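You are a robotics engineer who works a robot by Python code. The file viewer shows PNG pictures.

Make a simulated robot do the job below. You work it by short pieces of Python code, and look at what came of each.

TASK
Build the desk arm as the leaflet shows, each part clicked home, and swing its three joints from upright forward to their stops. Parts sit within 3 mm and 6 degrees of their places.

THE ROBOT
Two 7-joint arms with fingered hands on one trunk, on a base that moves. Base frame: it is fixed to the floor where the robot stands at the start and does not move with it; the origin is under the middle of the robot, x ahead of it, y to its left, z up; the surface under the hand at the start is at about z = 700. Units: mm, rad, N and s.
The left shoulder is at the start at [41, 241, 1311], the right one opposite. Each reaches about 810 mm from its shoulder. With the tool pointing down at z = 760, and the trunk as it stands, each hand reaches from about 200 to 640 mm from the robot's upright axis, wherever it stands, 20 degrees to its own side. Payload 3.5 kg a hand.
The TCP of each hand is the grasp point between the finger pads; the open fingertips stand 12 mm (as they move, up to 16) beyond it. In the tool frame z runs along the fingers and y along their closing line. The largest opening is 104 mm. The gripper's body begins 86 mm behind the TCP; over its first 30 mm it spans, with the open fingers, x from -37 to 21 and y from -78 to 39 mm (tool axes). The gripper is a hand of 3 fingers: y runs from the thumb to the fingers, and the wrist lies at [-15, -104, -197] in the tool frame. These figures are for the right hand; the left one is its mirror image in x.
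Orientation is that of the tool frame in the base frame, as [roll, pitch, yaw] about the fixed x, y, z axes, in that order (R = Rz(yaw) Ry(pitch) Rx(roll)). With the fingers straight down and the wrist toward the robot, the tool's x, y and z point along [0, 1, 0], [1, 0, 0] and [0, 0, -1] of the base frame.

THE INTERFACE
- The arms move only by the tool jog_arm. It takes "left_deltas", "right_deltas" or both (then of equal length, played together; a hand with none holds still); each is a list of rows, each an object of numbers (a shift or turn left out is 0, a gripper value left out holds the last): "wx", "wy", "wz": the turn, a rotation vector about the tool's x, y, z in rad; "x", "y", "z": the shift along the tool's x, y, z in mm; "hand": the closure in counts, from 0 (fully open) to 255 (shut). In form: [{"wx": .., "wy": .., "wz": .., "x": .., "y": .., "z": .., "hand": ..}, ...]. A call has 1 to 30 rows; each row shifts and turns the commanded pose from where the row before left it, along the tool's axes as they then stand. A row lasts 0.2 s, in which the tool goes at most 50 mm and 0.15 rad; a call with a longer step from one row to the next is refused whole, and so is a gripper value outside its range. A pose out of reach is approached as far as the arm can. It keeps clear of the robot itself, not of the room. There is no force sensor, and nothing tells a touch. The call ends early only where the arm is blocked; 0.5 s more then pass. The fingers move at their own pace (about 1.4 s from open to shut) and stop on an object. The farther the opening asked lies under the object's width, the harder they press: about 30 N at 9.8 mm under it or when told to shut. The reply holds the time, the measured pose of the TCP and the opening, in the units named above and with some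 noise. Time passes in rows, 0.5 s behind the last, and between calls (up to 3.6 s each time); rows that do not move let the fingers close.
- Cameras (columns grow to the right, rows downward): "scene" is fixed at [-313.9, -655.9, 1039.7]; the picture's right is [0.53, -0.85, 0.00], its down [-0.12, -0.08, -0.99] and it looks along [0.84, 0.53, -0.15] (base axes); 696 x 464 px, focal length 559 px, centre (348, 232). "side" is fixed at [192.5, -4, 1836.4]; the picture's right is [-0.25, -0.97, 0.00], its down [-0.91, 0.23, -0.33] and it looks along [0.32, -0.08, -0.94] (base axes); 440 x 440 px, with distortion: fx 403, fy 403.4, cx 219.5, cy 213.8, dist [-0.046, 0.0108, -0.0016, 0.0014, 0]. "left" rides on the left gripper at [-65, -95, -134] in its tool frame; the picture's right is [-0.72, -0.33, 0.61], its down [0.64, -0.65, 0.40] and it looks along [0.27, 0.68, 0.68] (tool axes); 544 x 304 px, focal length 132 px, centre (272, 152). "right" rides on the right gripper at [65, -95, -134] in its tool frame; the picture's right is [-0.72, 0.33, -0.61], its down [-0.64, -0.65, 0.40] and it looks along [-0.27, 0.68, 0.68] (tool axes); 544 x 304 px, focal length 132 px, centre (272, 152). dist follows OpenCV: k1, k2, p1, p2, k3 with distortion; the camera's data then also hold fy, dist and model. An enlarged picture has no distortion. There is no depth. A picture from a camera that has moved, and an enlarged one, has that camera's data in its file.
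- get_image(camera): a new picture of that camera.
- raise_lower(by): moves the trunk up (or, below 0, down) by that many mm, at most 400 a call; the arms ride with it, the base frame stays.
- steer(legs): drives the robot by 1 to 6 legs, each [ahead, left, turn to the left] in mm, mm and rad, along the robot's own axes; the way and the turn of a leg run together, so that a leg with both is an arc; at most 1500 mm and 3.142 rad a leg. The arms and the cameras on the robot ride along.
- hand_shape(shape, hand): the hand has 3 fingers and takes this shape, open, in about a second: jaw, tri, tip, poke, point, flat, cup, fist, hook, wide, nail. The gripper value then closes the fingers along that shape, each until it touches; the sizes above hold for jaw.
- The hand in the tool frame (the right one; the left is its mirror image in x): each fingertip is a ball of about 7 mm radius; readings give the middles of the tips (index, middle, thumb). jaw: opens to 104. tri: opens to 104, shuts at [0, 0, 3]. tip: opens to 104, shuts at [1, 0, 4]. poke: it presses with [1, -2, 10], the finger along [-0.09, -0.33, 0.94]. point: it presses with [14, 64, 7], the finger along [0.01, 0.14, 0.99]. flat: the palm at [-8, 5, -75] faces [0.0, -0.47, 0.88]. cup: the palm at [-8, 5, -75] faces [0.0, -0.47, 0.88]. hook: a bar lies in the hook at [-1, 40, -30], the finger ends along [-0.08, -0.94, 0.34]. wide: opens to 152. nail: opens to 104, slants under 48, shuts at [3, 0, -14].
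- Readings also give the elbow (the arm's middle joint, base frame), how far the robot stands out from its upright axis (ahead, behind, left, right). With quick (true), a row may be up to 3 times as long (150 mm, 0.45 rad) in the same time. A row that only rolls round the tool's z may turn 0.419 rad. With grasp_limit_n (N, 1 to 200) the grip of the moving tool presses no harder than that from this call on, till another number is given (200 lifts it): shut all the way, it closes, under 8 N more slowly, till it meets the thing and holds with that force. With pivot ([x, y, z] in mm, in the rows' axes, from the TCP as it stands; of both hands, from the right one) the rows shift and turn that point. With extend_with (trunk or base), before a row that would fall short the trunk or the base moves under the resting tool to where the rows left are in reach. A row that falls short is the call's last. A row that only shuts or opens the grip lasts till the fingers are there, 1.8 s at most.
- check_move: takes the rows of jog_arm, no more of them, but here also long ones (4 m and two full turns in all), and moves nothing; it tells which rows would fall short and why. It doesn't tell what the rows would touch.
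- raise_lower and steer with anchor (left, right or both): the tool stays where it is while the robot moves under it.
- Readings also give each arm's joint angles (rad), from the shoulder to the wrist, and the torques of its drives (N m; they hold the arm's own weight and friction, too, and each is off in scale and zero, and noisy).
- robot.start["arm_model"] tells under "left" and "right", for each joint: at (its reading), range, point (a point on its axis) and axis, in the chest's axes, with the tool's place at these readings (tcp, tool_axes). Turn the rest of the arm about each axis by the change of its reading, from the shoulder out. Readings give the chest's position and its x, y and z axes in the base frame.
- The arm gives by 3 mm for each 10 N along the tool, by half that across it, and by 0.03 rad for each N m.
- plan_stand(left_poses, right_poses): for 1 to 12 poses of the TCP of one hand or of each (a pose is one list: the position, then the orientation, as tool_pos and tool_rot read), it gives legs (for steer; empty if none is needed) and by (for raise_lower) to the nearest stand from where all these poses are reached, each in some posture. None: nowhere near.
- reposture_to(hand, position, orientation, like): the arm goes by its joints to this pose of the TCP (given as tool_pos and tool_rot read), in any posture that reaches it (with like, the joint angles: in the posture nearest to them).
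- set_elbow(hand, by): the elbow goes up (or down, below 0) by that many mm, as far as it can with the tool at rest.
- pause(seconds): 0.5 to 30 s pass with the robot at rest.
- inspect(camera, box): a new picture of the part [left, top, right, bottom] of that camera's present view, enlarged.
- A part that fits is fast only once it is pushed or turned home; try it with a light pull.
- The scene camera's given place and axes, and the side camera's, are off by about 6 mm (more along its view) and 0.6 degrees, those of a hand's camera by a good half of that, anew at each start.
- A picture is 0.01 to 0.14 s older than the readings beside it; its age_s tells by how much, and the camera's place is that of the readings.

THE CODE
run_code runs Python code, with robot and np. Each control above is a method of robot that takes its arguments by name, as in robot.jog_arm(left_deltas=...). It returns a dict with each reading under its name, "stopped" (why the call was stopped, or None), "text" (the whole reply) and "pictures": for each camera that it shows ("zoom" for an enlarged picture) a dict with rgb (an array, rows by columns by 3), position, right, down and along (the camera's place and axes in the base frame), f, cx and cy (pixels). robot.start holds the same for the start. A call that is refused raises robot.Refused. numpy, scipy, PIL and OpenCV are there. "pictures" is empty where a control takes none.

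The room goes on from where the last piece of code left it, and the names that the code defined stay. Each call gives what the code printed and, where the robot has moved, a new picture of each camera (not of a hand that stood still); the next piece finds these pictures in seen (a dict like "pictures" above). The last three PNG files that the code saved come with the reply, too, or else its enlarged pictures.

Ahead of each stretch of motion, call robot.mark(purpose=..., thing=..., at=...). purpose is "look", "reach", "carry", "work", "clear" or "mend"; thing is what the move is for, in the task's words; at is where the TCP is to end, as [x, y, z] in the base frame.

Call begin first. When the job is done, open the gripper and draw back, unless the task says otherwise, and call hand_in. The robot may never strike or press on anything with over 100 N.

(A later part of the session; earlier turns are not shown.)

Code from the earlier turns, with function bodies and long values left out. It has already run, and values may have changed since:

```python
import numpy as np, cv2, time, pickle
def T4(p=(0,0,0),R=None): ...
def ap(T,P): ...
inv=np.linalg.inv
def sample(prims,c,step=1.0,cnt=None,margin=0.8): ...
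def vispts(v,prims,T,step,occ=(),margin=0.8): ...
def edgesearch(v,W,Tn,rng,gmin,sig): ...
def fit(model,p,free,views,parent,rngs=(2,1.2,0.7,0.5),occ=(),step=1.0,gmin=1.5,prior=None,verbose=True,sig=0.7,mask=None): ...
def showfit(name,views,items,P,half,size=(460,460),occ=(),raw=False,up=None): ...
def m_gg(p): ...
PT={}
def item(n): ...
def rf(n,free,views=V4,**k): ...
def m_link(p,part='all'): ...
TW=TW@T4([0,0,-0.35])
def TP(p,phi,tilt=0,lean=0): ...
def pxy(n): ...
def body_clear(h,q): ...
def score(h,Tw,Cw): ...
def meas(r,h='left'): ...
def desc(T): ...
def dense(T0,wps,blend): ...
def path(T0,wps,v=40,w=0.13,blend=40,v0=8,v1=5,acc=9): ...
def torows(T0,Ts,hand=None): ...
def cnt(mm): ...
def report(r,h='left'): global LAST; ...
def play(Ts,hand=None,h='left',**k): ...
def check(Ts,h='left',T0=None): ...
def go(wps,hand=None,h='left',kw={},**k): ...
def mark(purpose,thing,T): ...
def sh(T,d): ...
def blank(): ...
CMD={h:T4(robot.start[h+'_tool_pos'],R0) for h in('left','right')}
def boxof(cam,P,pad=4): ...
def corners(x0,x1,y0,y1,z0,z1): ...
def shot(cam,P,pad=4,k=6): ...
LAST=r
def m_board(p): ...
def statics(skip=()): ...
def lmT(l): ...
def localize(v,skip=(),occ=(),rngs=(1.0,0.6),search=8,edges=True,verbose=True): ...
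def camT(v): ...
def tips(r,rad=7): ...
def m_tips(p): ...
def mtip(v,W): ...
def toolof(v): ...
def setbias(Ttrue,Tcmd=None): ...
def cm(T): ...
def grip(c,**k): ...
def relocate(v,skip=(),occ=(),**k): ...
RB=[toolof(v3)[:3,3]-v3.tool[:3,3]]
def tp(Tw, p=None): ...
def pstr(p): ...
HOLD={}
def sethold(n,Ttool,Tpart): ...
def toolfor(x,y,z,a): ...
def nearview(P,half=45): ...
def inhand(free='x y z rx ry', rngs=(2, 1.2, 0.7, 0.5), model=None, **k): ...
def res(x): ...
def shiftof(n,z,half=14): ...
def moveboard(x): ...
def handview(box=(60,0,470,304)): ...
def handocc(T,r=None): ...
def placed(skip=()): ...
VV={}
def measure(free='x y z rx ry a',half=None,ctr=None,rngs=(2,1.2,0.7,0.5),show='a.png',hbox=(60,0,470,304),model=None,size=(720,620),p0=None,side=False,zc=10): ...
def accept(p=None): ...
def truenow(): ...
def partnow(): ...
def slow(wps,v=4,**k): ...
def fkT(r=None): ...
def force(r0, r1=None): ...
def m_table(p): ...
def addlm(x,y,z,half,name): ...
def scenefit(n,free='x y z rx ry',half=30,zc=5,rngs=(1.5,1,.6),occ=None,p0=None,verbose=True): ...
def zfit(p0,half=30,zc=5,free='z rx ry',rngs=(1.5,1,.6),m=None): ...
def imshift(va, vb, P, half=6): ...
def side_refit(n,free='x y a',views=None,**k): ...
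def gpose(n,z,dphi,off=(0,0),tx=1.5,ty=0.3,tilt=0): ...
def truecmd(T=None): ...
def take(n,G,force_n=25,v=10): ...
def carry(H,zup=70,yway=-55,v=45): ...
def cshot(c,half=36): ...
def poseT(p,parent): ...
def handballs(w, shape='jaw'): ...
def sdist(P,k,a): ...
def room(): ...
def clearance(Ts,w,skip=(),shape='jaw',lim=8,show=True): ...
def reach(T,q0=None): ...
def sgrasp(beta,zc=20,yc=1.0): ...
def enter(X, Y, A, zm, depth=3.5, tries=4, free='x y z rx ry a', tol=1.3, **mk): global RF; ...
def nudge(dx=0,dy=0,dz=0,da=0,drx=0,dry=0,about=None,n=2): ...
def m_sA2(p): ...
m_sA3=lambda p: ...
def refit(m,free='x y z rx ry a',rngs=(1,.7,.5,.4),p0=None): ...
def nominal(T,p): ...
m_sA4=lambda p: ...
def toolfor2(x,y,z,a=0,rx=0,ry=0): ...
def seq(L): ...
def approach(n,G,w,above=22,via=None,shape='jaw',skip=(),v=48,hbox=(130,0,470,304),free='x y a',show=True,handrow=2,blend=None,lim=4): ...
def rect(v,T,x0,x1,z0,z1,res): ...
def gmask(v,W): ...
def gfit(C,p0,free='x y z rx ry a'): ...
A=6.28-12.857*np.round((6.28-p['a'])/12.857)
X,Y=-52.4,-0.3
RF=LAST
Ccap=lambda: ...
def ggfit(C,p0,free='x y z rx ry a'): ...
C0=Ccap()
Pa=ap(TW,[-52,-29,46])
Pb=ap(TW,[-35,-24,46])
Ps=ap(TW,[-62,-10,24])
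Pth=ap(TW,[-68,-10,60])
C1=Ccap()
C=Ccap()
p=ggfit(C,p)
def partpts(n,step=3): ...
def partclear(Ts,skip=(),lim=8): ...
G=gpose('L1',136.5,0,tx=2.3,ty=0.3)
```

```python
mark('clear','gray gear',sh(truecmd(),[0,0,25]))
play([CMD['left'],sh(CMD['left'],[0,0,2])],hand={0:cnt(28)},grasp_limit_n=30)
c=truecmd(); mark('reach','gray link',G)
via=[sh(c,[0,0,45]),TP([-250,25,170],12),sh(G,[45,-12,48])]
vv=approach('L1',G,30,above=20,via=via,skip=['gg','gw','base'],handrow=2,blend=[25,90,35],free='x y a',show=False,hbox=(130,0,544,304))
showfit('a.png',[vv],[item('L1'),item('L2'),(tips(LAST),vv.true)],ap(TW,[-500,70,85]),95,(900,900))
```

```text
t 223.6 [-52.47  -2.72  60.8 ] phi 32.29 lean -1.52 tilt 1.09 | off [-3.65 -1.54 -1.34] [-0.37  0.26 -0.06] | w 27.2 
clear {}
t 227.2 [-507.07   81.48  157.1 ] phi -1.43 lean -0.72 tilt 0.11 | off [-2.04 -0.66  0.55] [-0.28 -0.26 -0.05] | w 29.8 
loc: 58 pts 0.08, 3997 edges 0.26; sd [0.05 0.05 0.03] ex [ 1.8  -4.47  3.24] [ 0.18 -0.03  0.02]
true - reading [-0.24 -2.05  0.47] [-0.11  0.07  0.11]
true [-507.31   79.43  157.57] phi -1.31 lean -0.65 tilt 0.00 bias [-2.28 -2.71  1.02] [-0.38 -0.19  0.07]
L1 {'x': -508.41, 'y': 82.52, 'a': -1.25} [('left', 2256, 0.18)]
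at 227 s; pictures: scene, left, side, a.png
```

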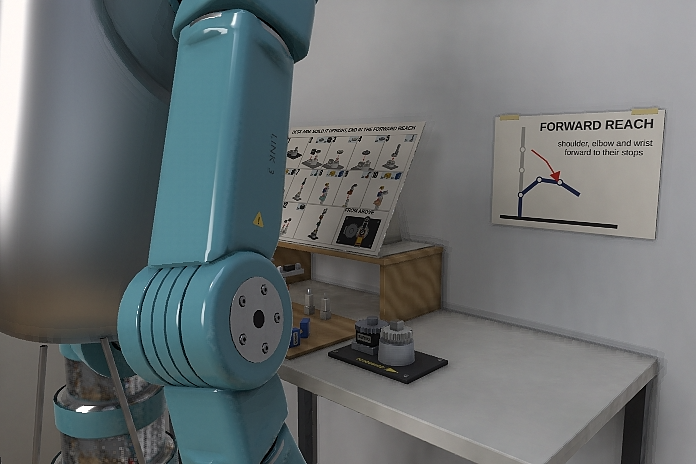

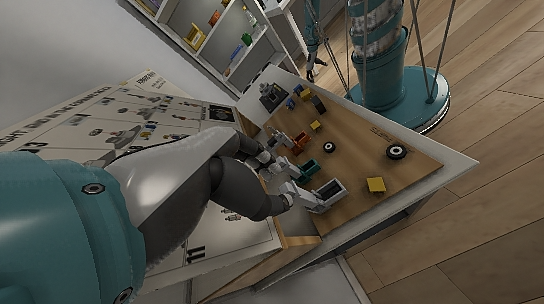

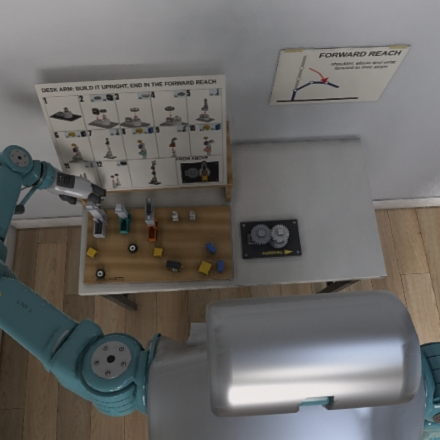

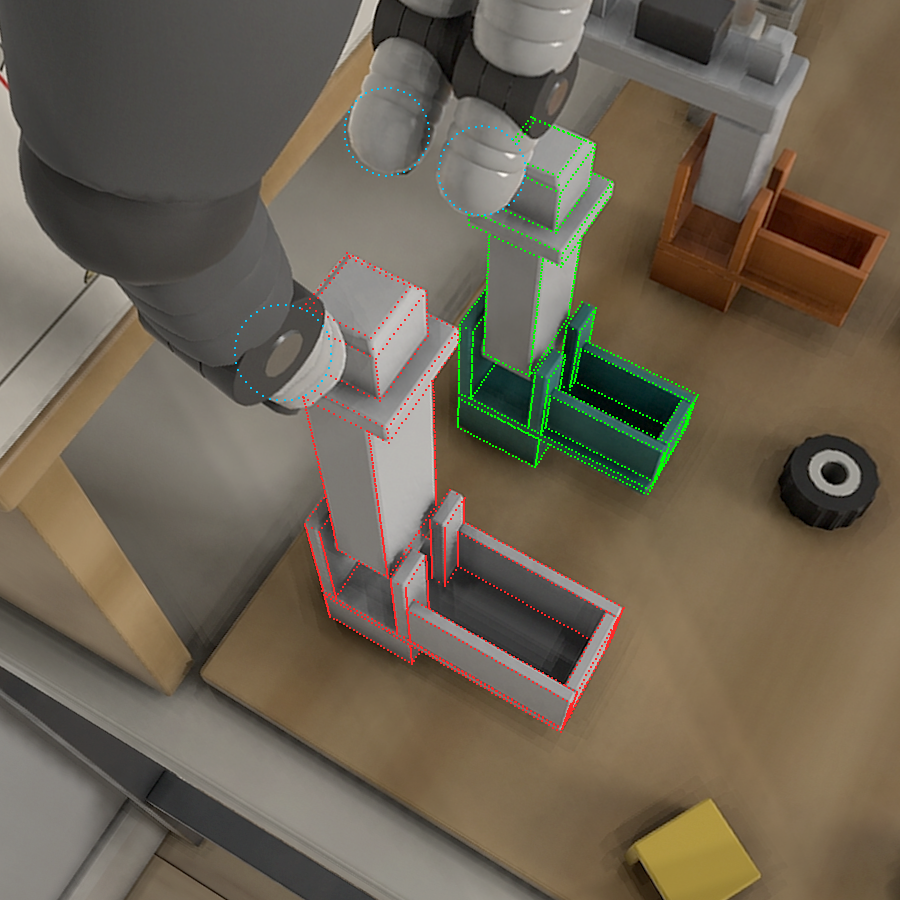

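```python
print(LAST['left_fingertips'])
Sv=shot('side',corners(-560,-140,-110,115,0,140),1); Sall=Sv; vL1=vv
for n in ['L2','L3','sB','b1','b2','cB','c1','c2','f1','f2']: rf(n,'x y a',views=[Sv,vv],rngs=(1.5,1,.6))
for n in ['wh1','wh2']: rf(n,'x y',views=[Sv,vv],rngs=(1.5,1,.6))
G=gpose('L1',136.5,0,tx=2.4,ty=0.6)
r=take('L1',G,force_n=15)
v=handview((130,0,544,304)); T=relocate(v,skip=['L1'],occ=[item('L1')]); setbias(T)
p=fit(m_link,PT['L1'][1],'x y z rx ry a',[v],TW,occ=[handocc(T)],rngs=(1.5,1,.6),step=.8)
showfit('a.png',[v],[(m_link(p),poseT(p,TW)),(tips(LAST),T)],ap(TW,[-508,75,90]),75,(900,900))
```

```text
[[-6.5, 22.1, 4.0], [11.5, 21.7, 4.3], [0.8, -23.5, 3.2]]
L2 {'x': -438.09, 'y': 81.19, 'a': -2.74} [('side', 1438, 0.24), ('left', 1372, 0.21)]
L3 {'x': -359.06, 'y': 53.9, 'a': -1.47} [('side', 1667, 0.2), ('left', 1522, 0.26)]
sB {'x': -300.73, 'y': -69.67, 'a': -102.95} [('side', 259, 0.41), ('left', 282, 0.2)]
b1 {'x': -194.2, 'y': -24.31, 'a': 37.49} [('side', 203, 0.22), ('left', 207, 0.36)]
b2 {'x': -170.56, 'y': -77.65, 'a': -6.56} [('side', 120, 0.17), ('left', 186, 0.26)]
cB {'x': -214.24, 'y': -78.43, 'a': -25.54} [('side', 269, 0.11), ('left', 326, 0.23)]
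c1 {'x': -344.77, 'y': -24.83, 'a': 83.02} [('side', 248, 0.09), ('left', 269, 0.1)]
c2 {'x': -534.5, 'y': -15.88, 'a': 58.61} [('side', 255, 0.21), ('left', 219, 0.16)]
f1 {'x': -293.58, 'y': 77.46, 'a': -0.86} [('side', 288, 0.14), ('left', 90, 0.22)]
f2 {'x': -243.51, 'y': 76.15, 'a': -1.87} [('side', 303, 0.18), ('left', 243, 0.4)]
wh1 {'x': -418.02, 'y': -9.03} [('side', 209, 0.19), ('left', 210, 0.18)]
wh2 {'x': -508.59, 'y': -78.34} [('side', 210, 0.18), ('left', 208, 0.24)]
t 228.3 [-506.71   82.26  134.4 ] phi -1.31 lean 0.26 tilt 0.06 | off [-1.12 -0.56 -1.08] [-0.32  0.08  0.01] | w 29.8 
t 229.7 [-506.63   82.38  134.6 ] phi -1.31 lean 0.15 tilt 0.06 | off [-1.04 -0.44 -0.88] [-0.32 -0.04  0.01] | w 12.5 
[[-6.0, 12.6, 3.7], [11.3, 14.3, 3.7], [-0.3, -13.1, 3.0]]
in tool [  2.4  -0.6 136.5]
loc: 50 pts 0.10, 3324 edges 0.24; sd [0.06 0.05 0.04] ex [ 2.66 -4.96  3.93] [0.08 0.02 0.11]
true - reading [-0.9  -2.    1.76] [ 0.02 -0.01  0.03]
true [-507.52   80.38  136.36] phi -1.28 lean 0.14 tilt 0.08 bias [-1.94 -2.44  0.88] [-0.3  -0.05  0.03]
{'x': -508.72, 'y': 82.14, 'z': 0.4, 'rx': -0.08, 'ry': 0.27, 'a': 0.14} [('left', 1761, 0.15)]
at 230 s; pictures: scene, left, side, a.png
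```

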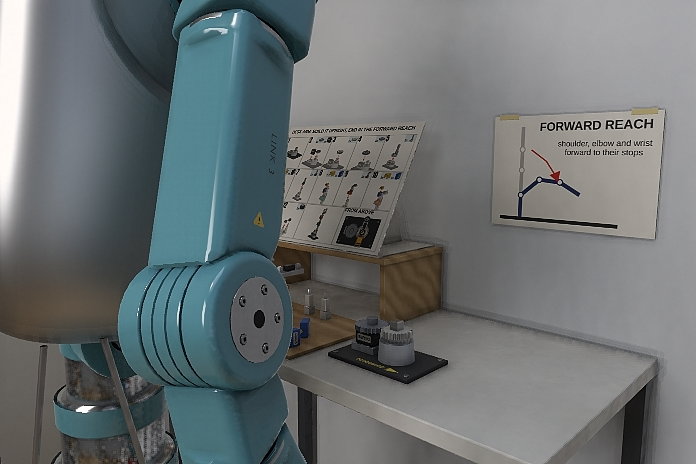

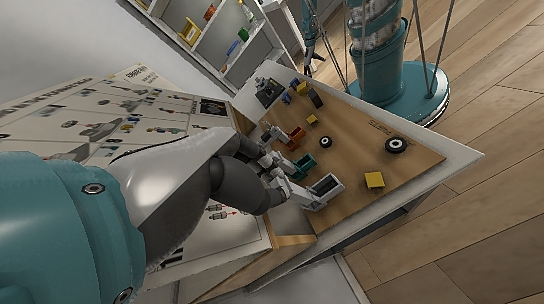

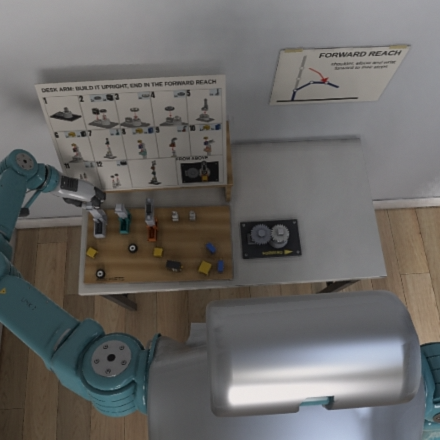

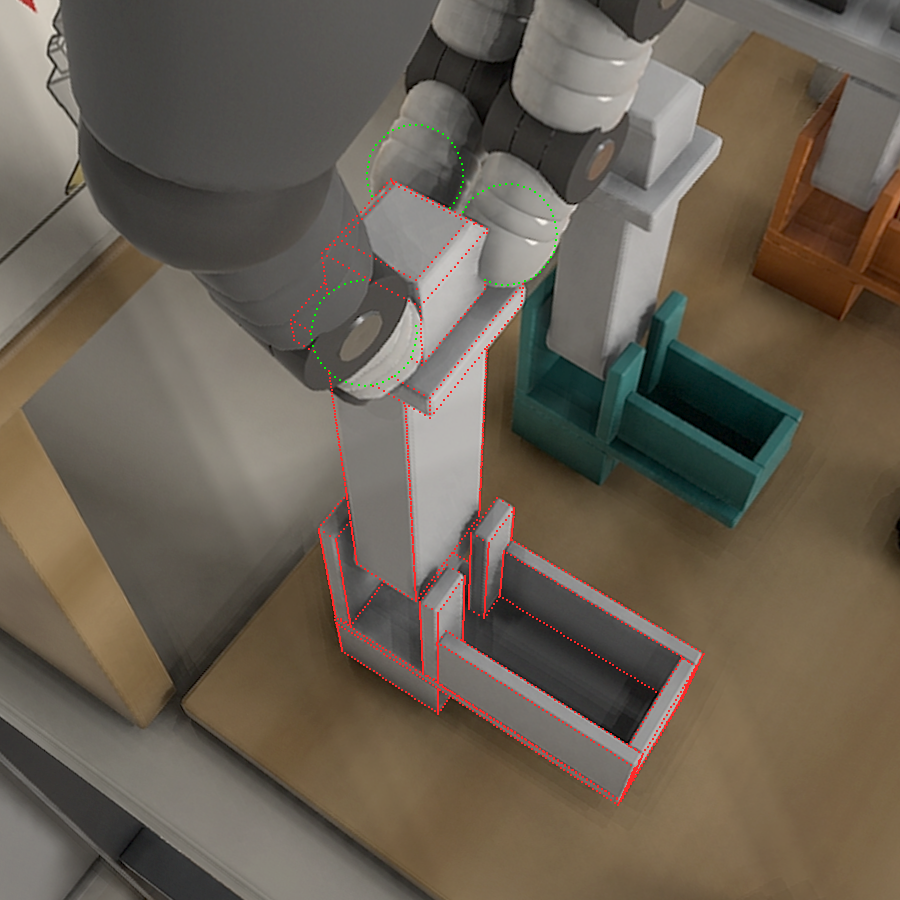

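```python
p=fit(m_link,dict(p,z=0),'x y rx ry a',[v],TW,occ=[handocc(T)],rngs=(1,.6),step=.8); sethold('L1',T,poseT(p,TW))
mark('carry','gray link',toolfor(0,0,50.4,0))
go([sh(CMD['left'],[0,-4,22])],v=12,v0=4,v1=6,acc=4)
def heldfit(free='x y z rx ry a',rngs=(4,2.5,1.5,1,.6),hbox=(130,0,544,304),m=None):
    n=HOLD['n']; m=m or PT[n][0]; v=handview(hbox); T=relocate(v,skip=[n],occ=[(m(PT[n][1]),toolof(v)@HOLD['T'])])
    p0=tp(T@HOLD['T'],PT[n][1]); p=fit(m,p0,free,[v],TW,occ=[handocc(T)],rngs=rngs,step=.8); print(' expected',pstr(p0)); VV.update(v=v,T=T,p=p,vs=[v]); return v,T,p
v,T,p=heldfit()
showfit('a.png',[v],[(m_link(p),poseT(p,TW)),(tips(LAST),T)],ap(TW,[-508,72,110]),75,(900,900))
```

```text
{'x': -508.73, 'y': 82.16, 'rx': -0.07, 'ry': 0.42, 'a': 0.27} [('left', 1756, 0.15)]
in tool [  1.57  -0.92 136.36]
t 230.7 [-509.97   77.47  157.9 ] phi -1.20 lean 0.26 tilt 0.06 | off [-4.39 -1.35  0.42] [-0.32  0.08  0.12] | w 9.9 
loc: 56 pts 0.09, 3459 edges 0.23; sd [0.06 0.05 0.04] ex [ 1.44 -5.96  2.52] [ 0.02 -0.03  0.03]
true - reading [ 0.19 -1.27  0.58] [ 0.04 -0.    0.02]
{'x': -512.72, 'y': 79.59, 'z': 22.23, 'rx': 0.72, 'ry': 2.16, 'a': 3.43} [('left', 802, 0.19)]
 expected x -511.28 y 78.03 z 22.12 rx -0.05 ry 0.54 a 0.38
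at 231 s; pictures: scene, left, side, a.png
```

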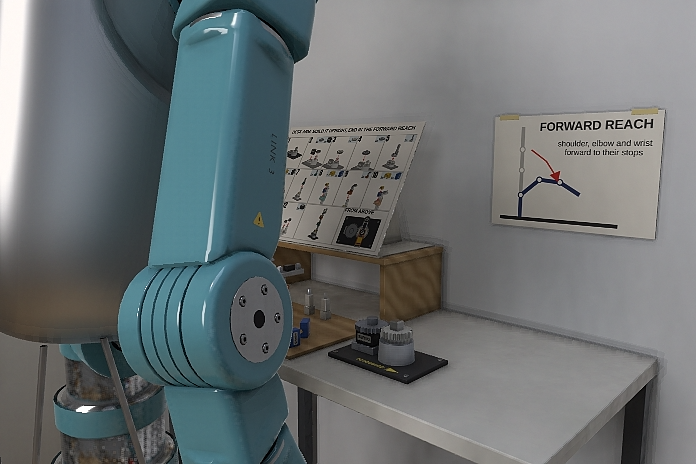

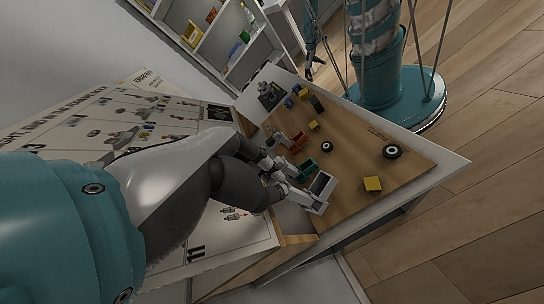

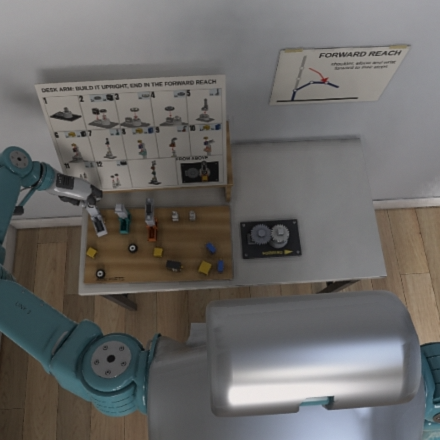

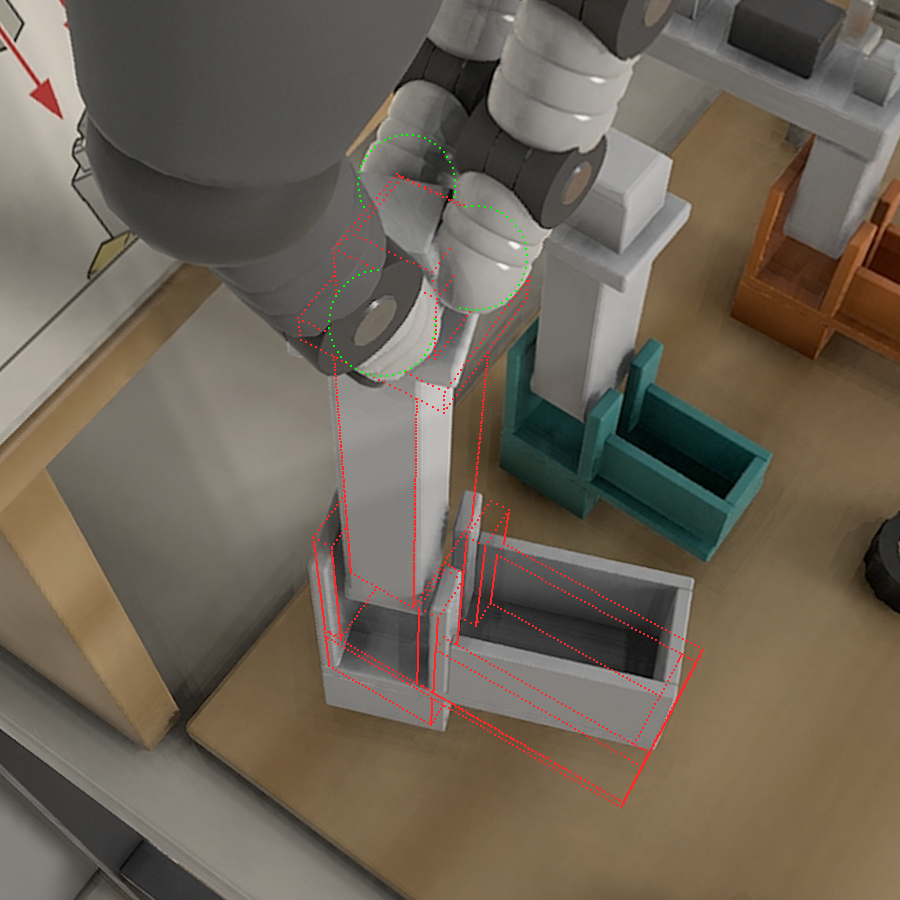

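```python
print(LAST['left_fingertips'])
best=[]
for a0 in (14,18,22,26):
    q=fit(m_link,dict(p,a=a0,x=-513,y=79,rx=0.5,ry=1.5),'x y z rx ry a',[v],TW,occ=[handocc(T)],rngs=(4,2.5,1.5,1,.6),step=.8); best.append(q)
p=best[2]; VV['p']=p
showfit('a.png',[v],[(m_link(p),poseT(p,TW)),(tips(LAST),T)],ap(TW,[-508,72,110]),75,(900,900))
```

```text
[[-5.5, 5.8, 1.6], [11.6, 13.3, 4.5], [-1.5, -9.9, 2.2]]
{'x': -517.19, 'y': 79.37, 'z': 22.02, 'rx': -0.96, 'ry': 4.1, 'a': 20.47} [('left', 1343, 0.1)]
{'x': -517.2, 'y': 79.37, 'z': 22.03, 'rx': -0.96, 'ry': 4.11, 'a': 20.47} [('left', 1340, 0.1)]
{'x': -517.19, 'y': 79.36, 'z': 22.02, 'rx': -0.97, 'ry': 4.11, 'a': 20.47} [('left', 1345, 0.1)]
{'x': -516.74, 'y': 81.43, 'z': 22.78, 'rx': 2.63, 'ry': 3.08, 'a': 25.03} [('left', 883, 0.25)]
at 231 s; pictures: a.png
```

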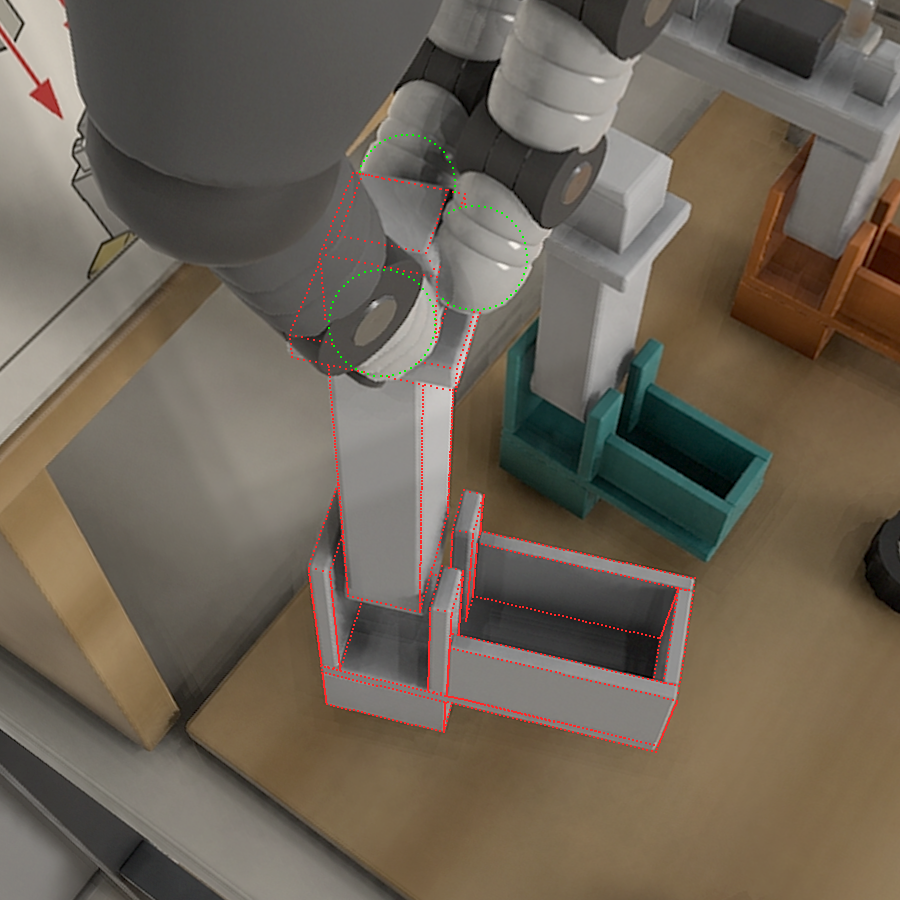

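```python
p=best[0]; VV['p']=p; Tp=poseT(p,TW)
print(ap(inv(Tp)@T,np.array(LAST['left_fingertips'])))
print('peg in tool',ap(inv(T)@Tp,[0,0,133]))
Sv=shot('side',corners(-550,-470,30,120,20,200),1)
showfit('a.png',[v,Sv],[(m_link(p),poseT(p,TW))],ap(Tp,[0,0,130]),32,(700,700),raw=False)
```

```text
[[ -0.66 -11.55 135.24]
 [ 12.79   1.57 133.19]
 [-13.71  -2.05 133.68]]
peg in tool [5.43 2.01 3.82]
at 231 s; pictures: a.png
```

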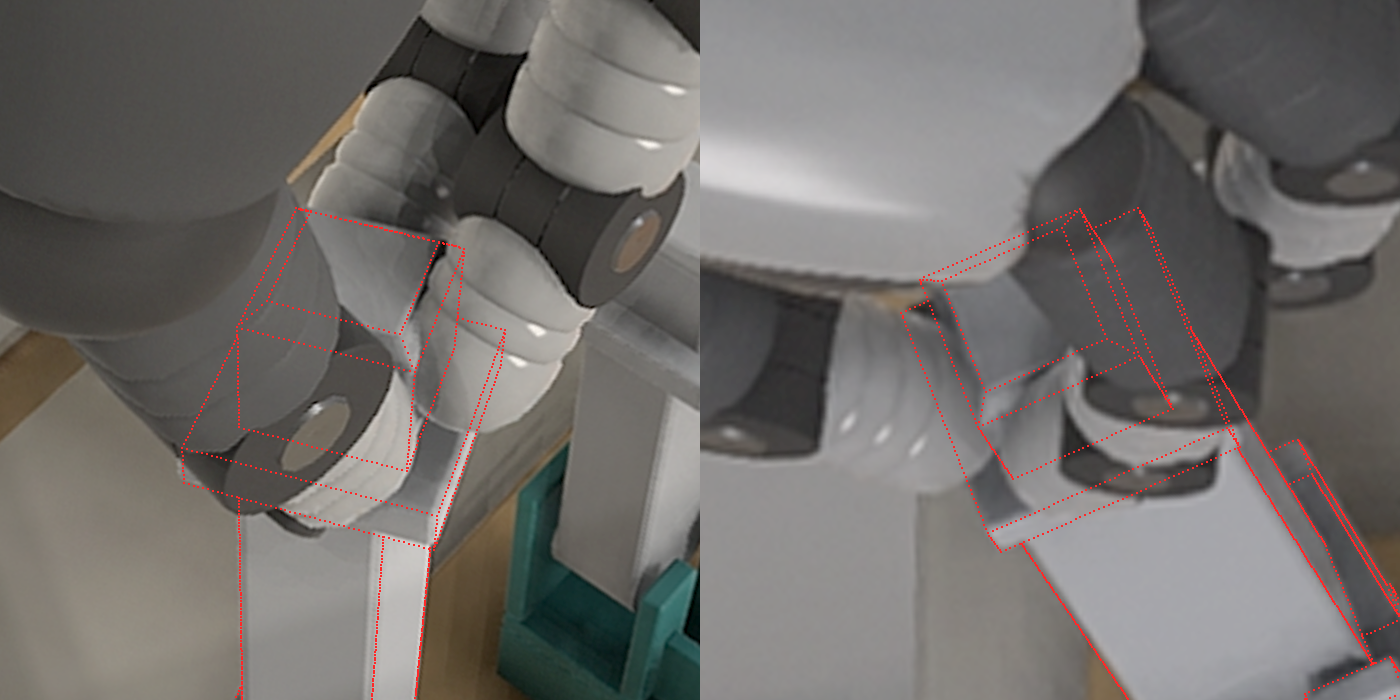

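```python
accept()
H=toolfor(0,0,70.5,0); print(desc(H),reach(cm(H)))
q=VV['p']
W=[toolfor2(-512,62,68,15,0,3),toolfor2(-455,-5,82,5,0,1),toolfor(-120,-8,88,0),toolfor(-6,0,84,0),H]
Ts=path(CMD['left'],[cm(T_) for T_ in W],blend=[25,50,60,8],v=34,v0=5,v1=3,acc=5); print(len(Ts))
TT=[truecmd(T_) for T_ in Ts]; cl=clearance(TT,12,skip=['L1']); c2=partclear(TT[1:],lim=12)
assert all(x[0]>3 for x in list(cl.values())+list(c2.values())) and check(Ts)
play(Ts)
p=measure('x y z rx ry a',zc=25,half=62,hbox=(130,0,544,304),rngs=(3,2,1.2,.7,.5),size=(720,720))
print(pstr(p),'expected',pstr(tp(VV['T']@HOLD['T'])))
```

```text
moved in hand [-5.89  1.38 -0.15] [-0.25  3.68 20.08]
true [-509.79   76.2   158.48] phi -1.18 lean 0.26 tilt 0.10 bias [-4.2  -2.62  1.  ] [-0.28  0.07  0.14]
[ -4.13  -4.29 207.06] phi -21.68 lean -3.82 tilt 1.14 (0.66, array([ 1.34,  0.25, -1.4 ,  1.52,  1.66, -1.05, -0.75]))
24
clear {}
part clear {'base': (7.4, 22)}
t 235.9 [ -1.32  -0.87 205.  ] phi -21.79 lean -3.59 tilt 1.26 | off [-1.39  0.79 -1.06] [-0.08  0.24  0.04] | w 8.6 
loc: 7 pts 0.17, 784 edges 0.29; sd [0.2  0.22 0.14] ex [ 0.01 -3.13  4.52] [0.13 0.04 0.09]
true - reading [-0.97 -1.29  1.8 ] [-0.07 -0.06 -0.01]
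{'x': 3.63, 'y': 3.68, 'z': 68.52, 'rx': 0.03, 'ry': -0.34, 'a': 1.21} [('left', 741, 0.15), ('scene', 829, 0.2)]
x 3.63 y 3.68 z 68.52 rx 0.03 ry -0.34 a 1.21 expected x 1.59 y 2.42 z 70.24 rx 0.13 ry 0.11 a -0.11
at 236 s; pictures: scene, left, side, a.png
```

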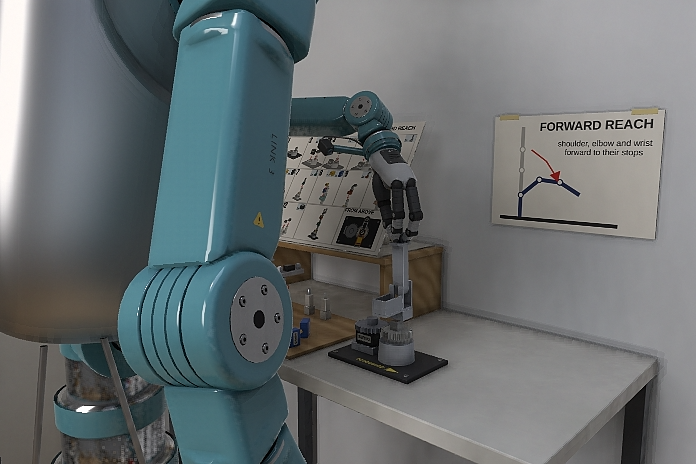

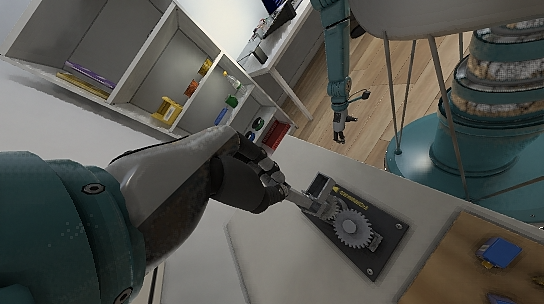

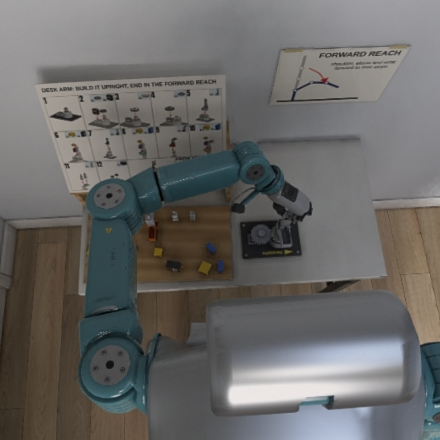

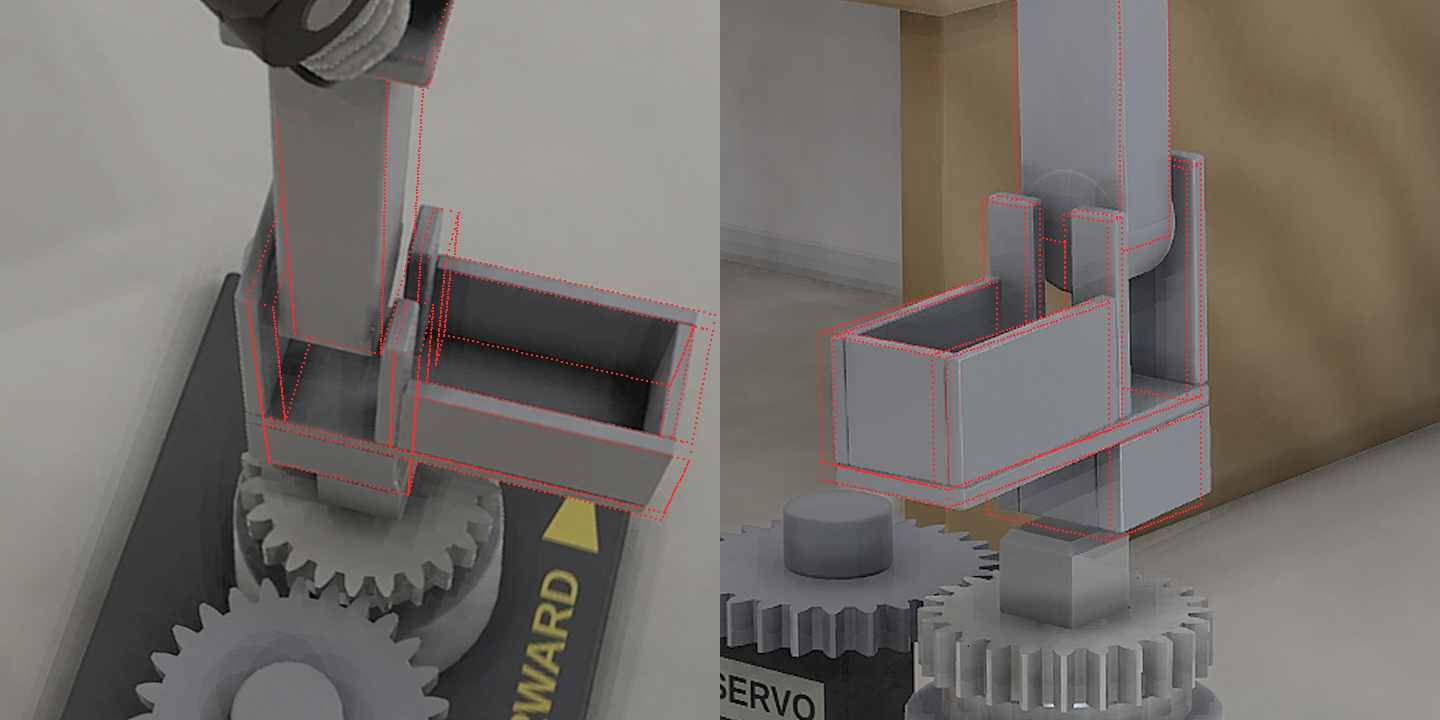

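```python
def score(m,p,views,occ,step=1.0):
    s=0;n=0
    for v in views:
        W,Tn,_,ok,_=vispts(v,m(p),poseT(p,TW),step,occ); W,Tn=W[ok],Tn[ok]
        if len(W)<3: continue
        q,nn,w,g,pxmm=edgesearch(v,W,Tn,0.6,1.5,0.7); e=((v.proj(W)-q)*nn).sum(1)/pxmm
        s+=(w*g*np.exp(-0.5*(e/0.25)**2)).sum(); n+=len(W)
    return s/max(n,1)
def multi(starts,free='x y z rx ry a',m=None,rngs=(2.5,1.5,1,.6,.5),show='a.png',size=(720,720)):
    n=HOLD['n']; m=m or PT[n][0]; occ=[handocc(VV['T'])]+placed([n]); res=[]
    for d in starts:
        p0=dict(VV['p']); 
        for k,x in d.items(): p0[k]=p0.get(k,0)+x
        p=fit(m,p0,free,VV['vs'],TW,occ=occ,rngs=rngs,verbose=False); res.append((score(m,p,VV['vs'],occ),p)); print('%.2f'%res[-1][0],pstr(p))
    p=max(res,key=lambda t:t[0])[1]; VV['p']=p
    if show: showfit(show,VV['vs'],[(m(p),poseT(p,TW))],ap(TW,VV['c']),VV['half'],size,occ=occ)
    return p
p=multi([dict(y=3.5,z=1,rx=1.5),dict(y=3,z=1.5,x=-1,rx=1),dict(y=5,z=1,x=-1,rx=2),{}])
```

```text
0.59 x 3.18 y 7.41 z 69.29 rx 1.86 ry -0.39 a 2.23
0.59 x 3.19 y 7.41 z 69.29 rx 1.85 ry -0.39 a 2.22
0.59 x 3.19 y 7.41 z 69.29 rx 1.86 ry -0.39 a 2.22
0.59 x 3.19 y 7.41 z 69.29 rx 1.86 ry -0.39 a 2.22
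at 236 s; pictures: a.png
```

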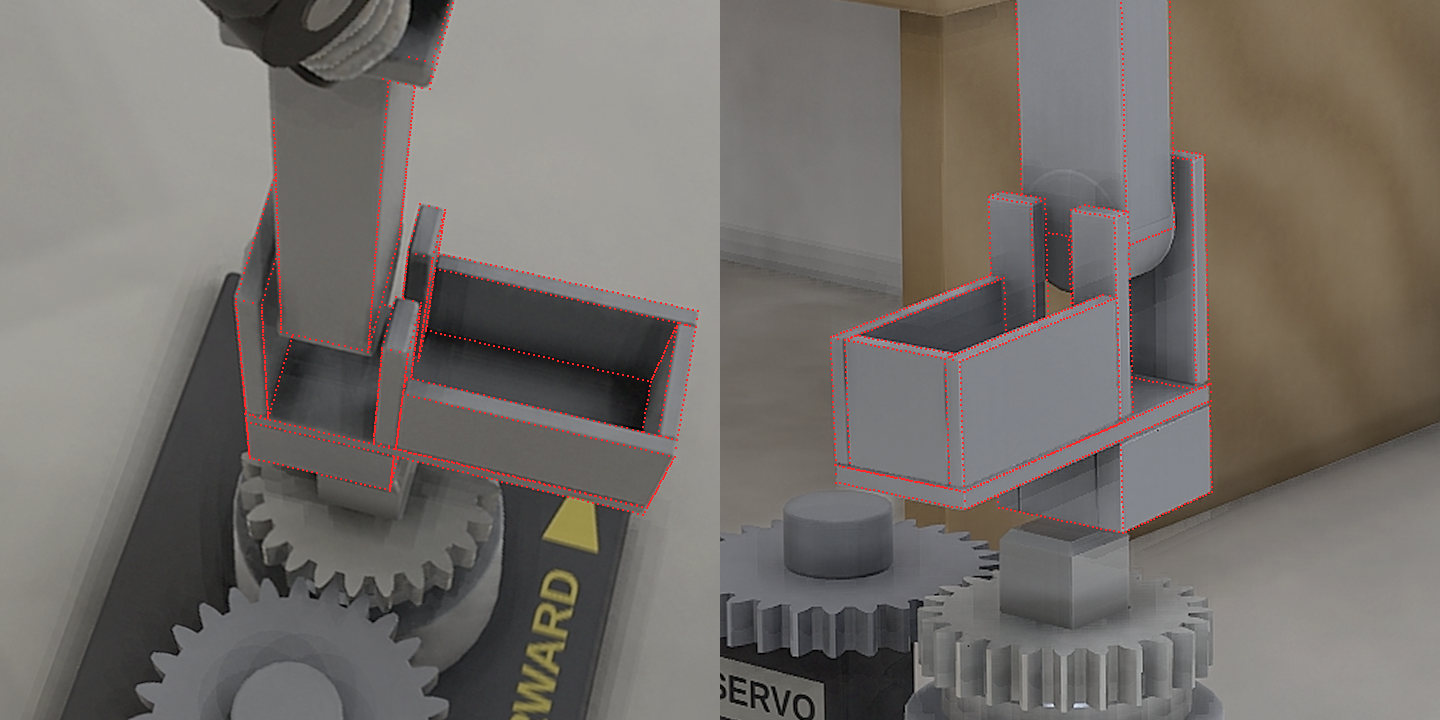

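```python
accept()
slow([toolfor(0,0,69.0,0)],v=4)
def lmeasure(zc=25,half=62,**k):
    p=measure('x y z rx ry a',zc=zc,half=half,hbox=(130,0,544,304),rngs=(2.5,1.5,1,.6,.5),size=(720,720),**k)
    print(pstr(p),'| expected',pstr(tp(VV['T']@HOLD['T'])),'| score %.2f'%score(VV['m'],p,VV['vs'],[handocc(VV['T'])]+placed([HOLD['n']]))); return p
p=lmeasure()
```

```text
moved in hand [ 1.59  5.   -0.96] [ 1.72 -0.53  2.33]
true [ -2.29  -2.16 206.8 ] phi -21.79 lean -3.67 tilt 1.22 bias [-2.36 -0.5   0.74] [-0.15  0.18  0.03]
t 236.5 [ -2.02  -2.53 205.  ] phi -23.88 lean -4.16 tilt -0.80 | off [ 0.34  1.91 -1.05] [-0.36  0.09  0.03] | w 8.6 
loc: 8 pts 0.24, 827 edges 0.37; sd [0.22 0.23 0.15] ex [ 0.49 -3.93  4.15] [-0.04 -0.15  0.07]
true - reading [-2.68 -1.07  0.91] [ 0.16 -0.03  0.19]
{'x': 0.27, 'y': 1.23, 'z': 68.38, 'rx': 0.02, 'ry': -0.27, 'a': -0.02} [('left', 1195, 0.17), ('scene', 1201, 0.1)]
x 0.27 y 1.23 z 68.38 rx 0.02 ry -0.27 a -0.02 | expected x 0.30 y 1.24 z 68.13 rx -0.05 ry -0.12 a 0.19 | score 0.59
at 236 s; pictures: scene, side, a.png
```

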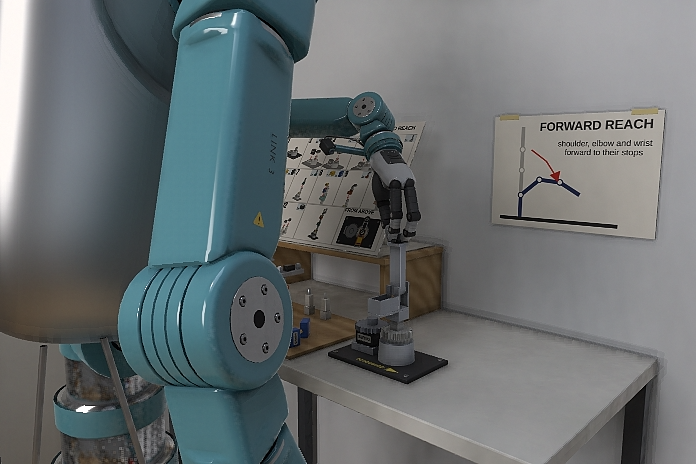

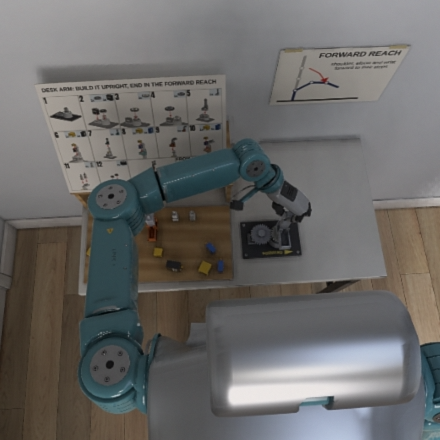

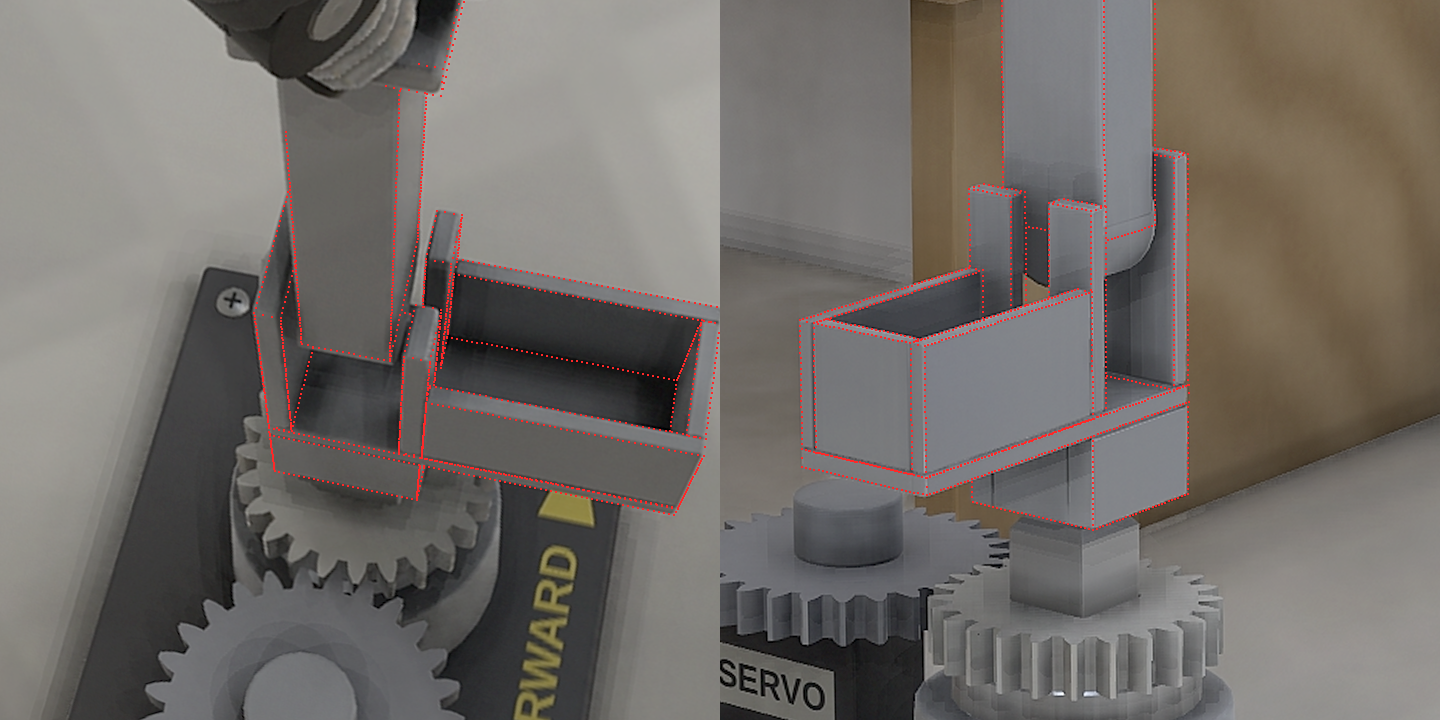

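```python
accept(); RF=LAST
slow([toolfor(0,0,66.5,0),toolfor(0,0,57,0)],v=2.5,blend=0.8); print('F',force(RF))
p=lmeasure()
```

```text
moved in hand [-0.03 -0.01  0.25] [ 0.07 -0.14 -0.2 ]
true [ -4.7   -3.6  205.91] phi -23.70 lean -4.13 tilt -0.64 bias [-2.34  0.84 -0.14] [-0.2   0.06  0.22]
t 237.8 [ -3.51  -6.48 193.2 ] phi -23.88 lean -4.16 tilt -0.92 | off [-1.52 -0.85 -1.5 ] [-0.45 -0.13  0.01] | w 7.9 
F [-0.37 -0.21 -0.24]
loc: 7 pts 0.15, 782 edges 0.28; sd [0.19 0.2  0.13] ex [ 0.07 -3.9   3.17] [ 0.17 -0.   -0.01]
true - reading [-0.76  0.07  1.88] [-0.04  0.01 -0.02]
{'x': 0.07, 'y': 0.28, 'z': 57.19, 'rx': 0.74, 'ry': 0.25, 'a': -1.66} [('left', 1206, 0.16), ('scene', 1209, 0.12)]
x 0.07 y 0.28 z 57.19 rx 0.74 ry 0.25 a -1.66 | expected x 0.48 y -2.32 z 57.51 rx -0.28 ry -0.17 a -0.23 | score 0.58
at 238 s; pictures: scene, left, side, a.png
```

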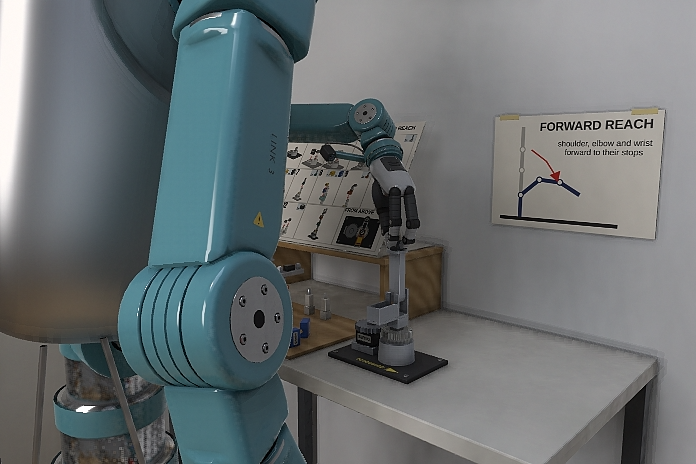

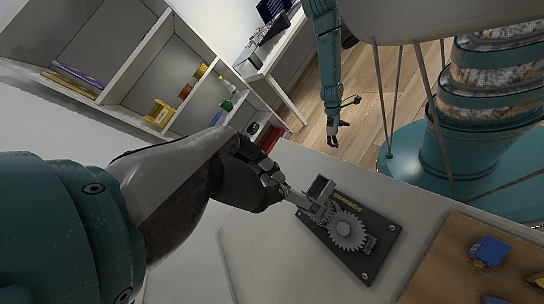

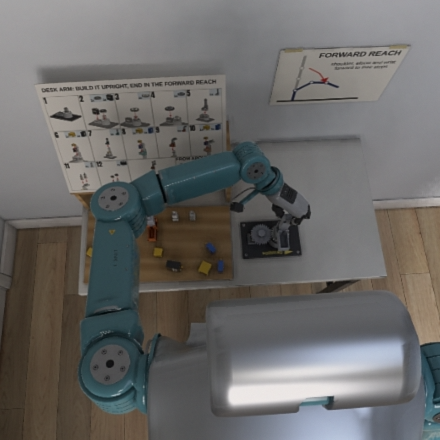

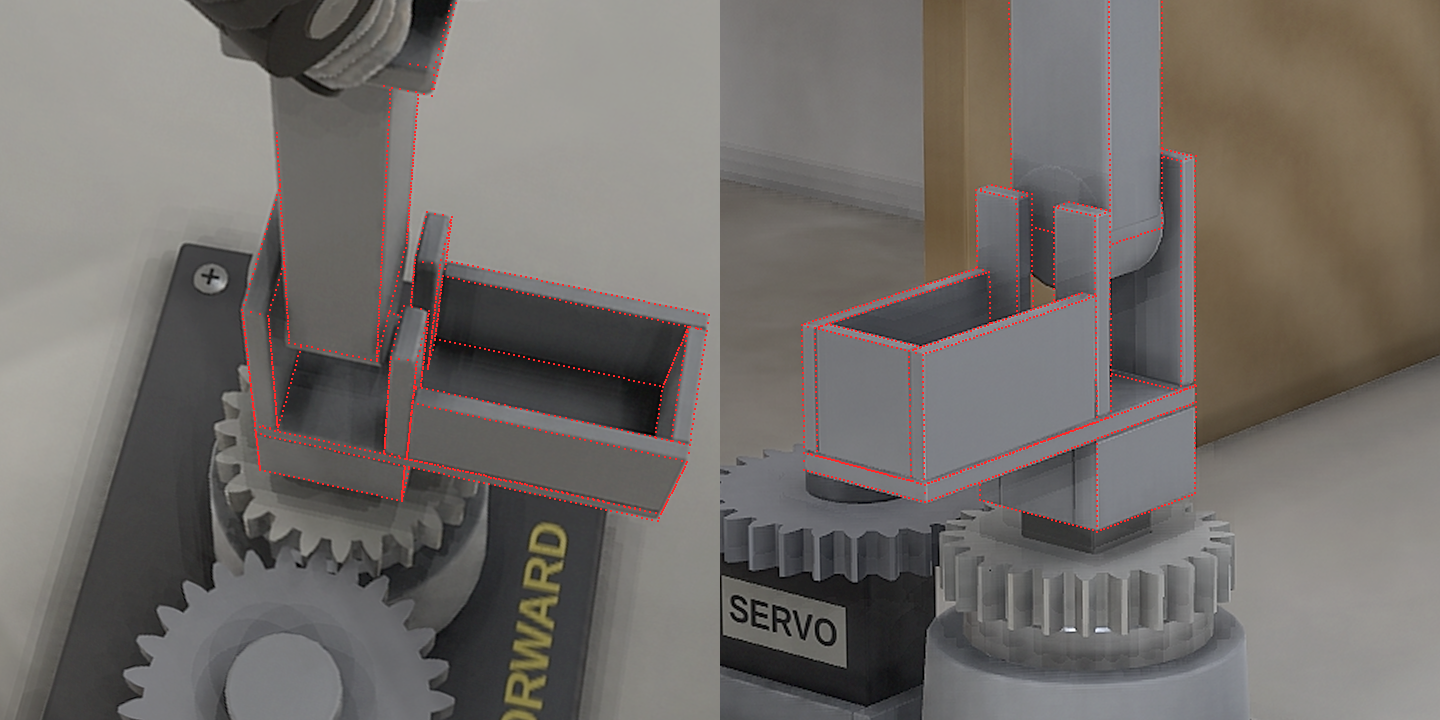

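```python
accept(); RF=LAST; mark('work','gray link',toolfor(0,0,50.4,0))
slow([toolfor(0,0,55.5,-0.3),toolfor(0,0,48.6,-0.3)],v=2.5,blend=0.8); print('F',force(RF))
p=lmeasure()
```

```text
moved in hand [-0.43  2.6  -0.31] [ 1.02  0.44 -1.43]
true [ -4.28  -6.41 195.08] phi -23.89 lean -4.16 tilt -0.96 bias [-2.29 -0.78  0.38] [-0.48 -0.12 -0.01]
t 239.0 [ -3.25  -4.09 187.3 ] phi -22.34 lean -4.27 tilt -1.55 | off [-0.71  0.14  1.14] [-0.34  0.28  0.15] | w 8.8 
F [ 0.15 -0.06 -2.6 ]
loc: 7 pts 0.18, 748 edges 0.28; sd [0.19 0.2  0.13] ex [ 0.29 -4.43  2.99] [ 0.19 -0.04  0.07]
true - reading [-1.15 -0.77  1.24] [-0.06 -0.08  0.02]
{'x': -0.04, 'y': 0.23, 'z': 50.96, 'rx': 0.17, 'ry': 0.1, 'a': 0.03} [('left', 1206, 0.18), ('scene', 1193, 0.15)]
x -0.04 y 0.23 z 50.96 rx 0.17 ry 0.10 a 0.03 | expected x -0.33 y 0.38 z 50.58 rx 0.09 ry 0.31 a -0.12 | score 0.55
at 239 s; pictures: scene, left, side, a.png
```

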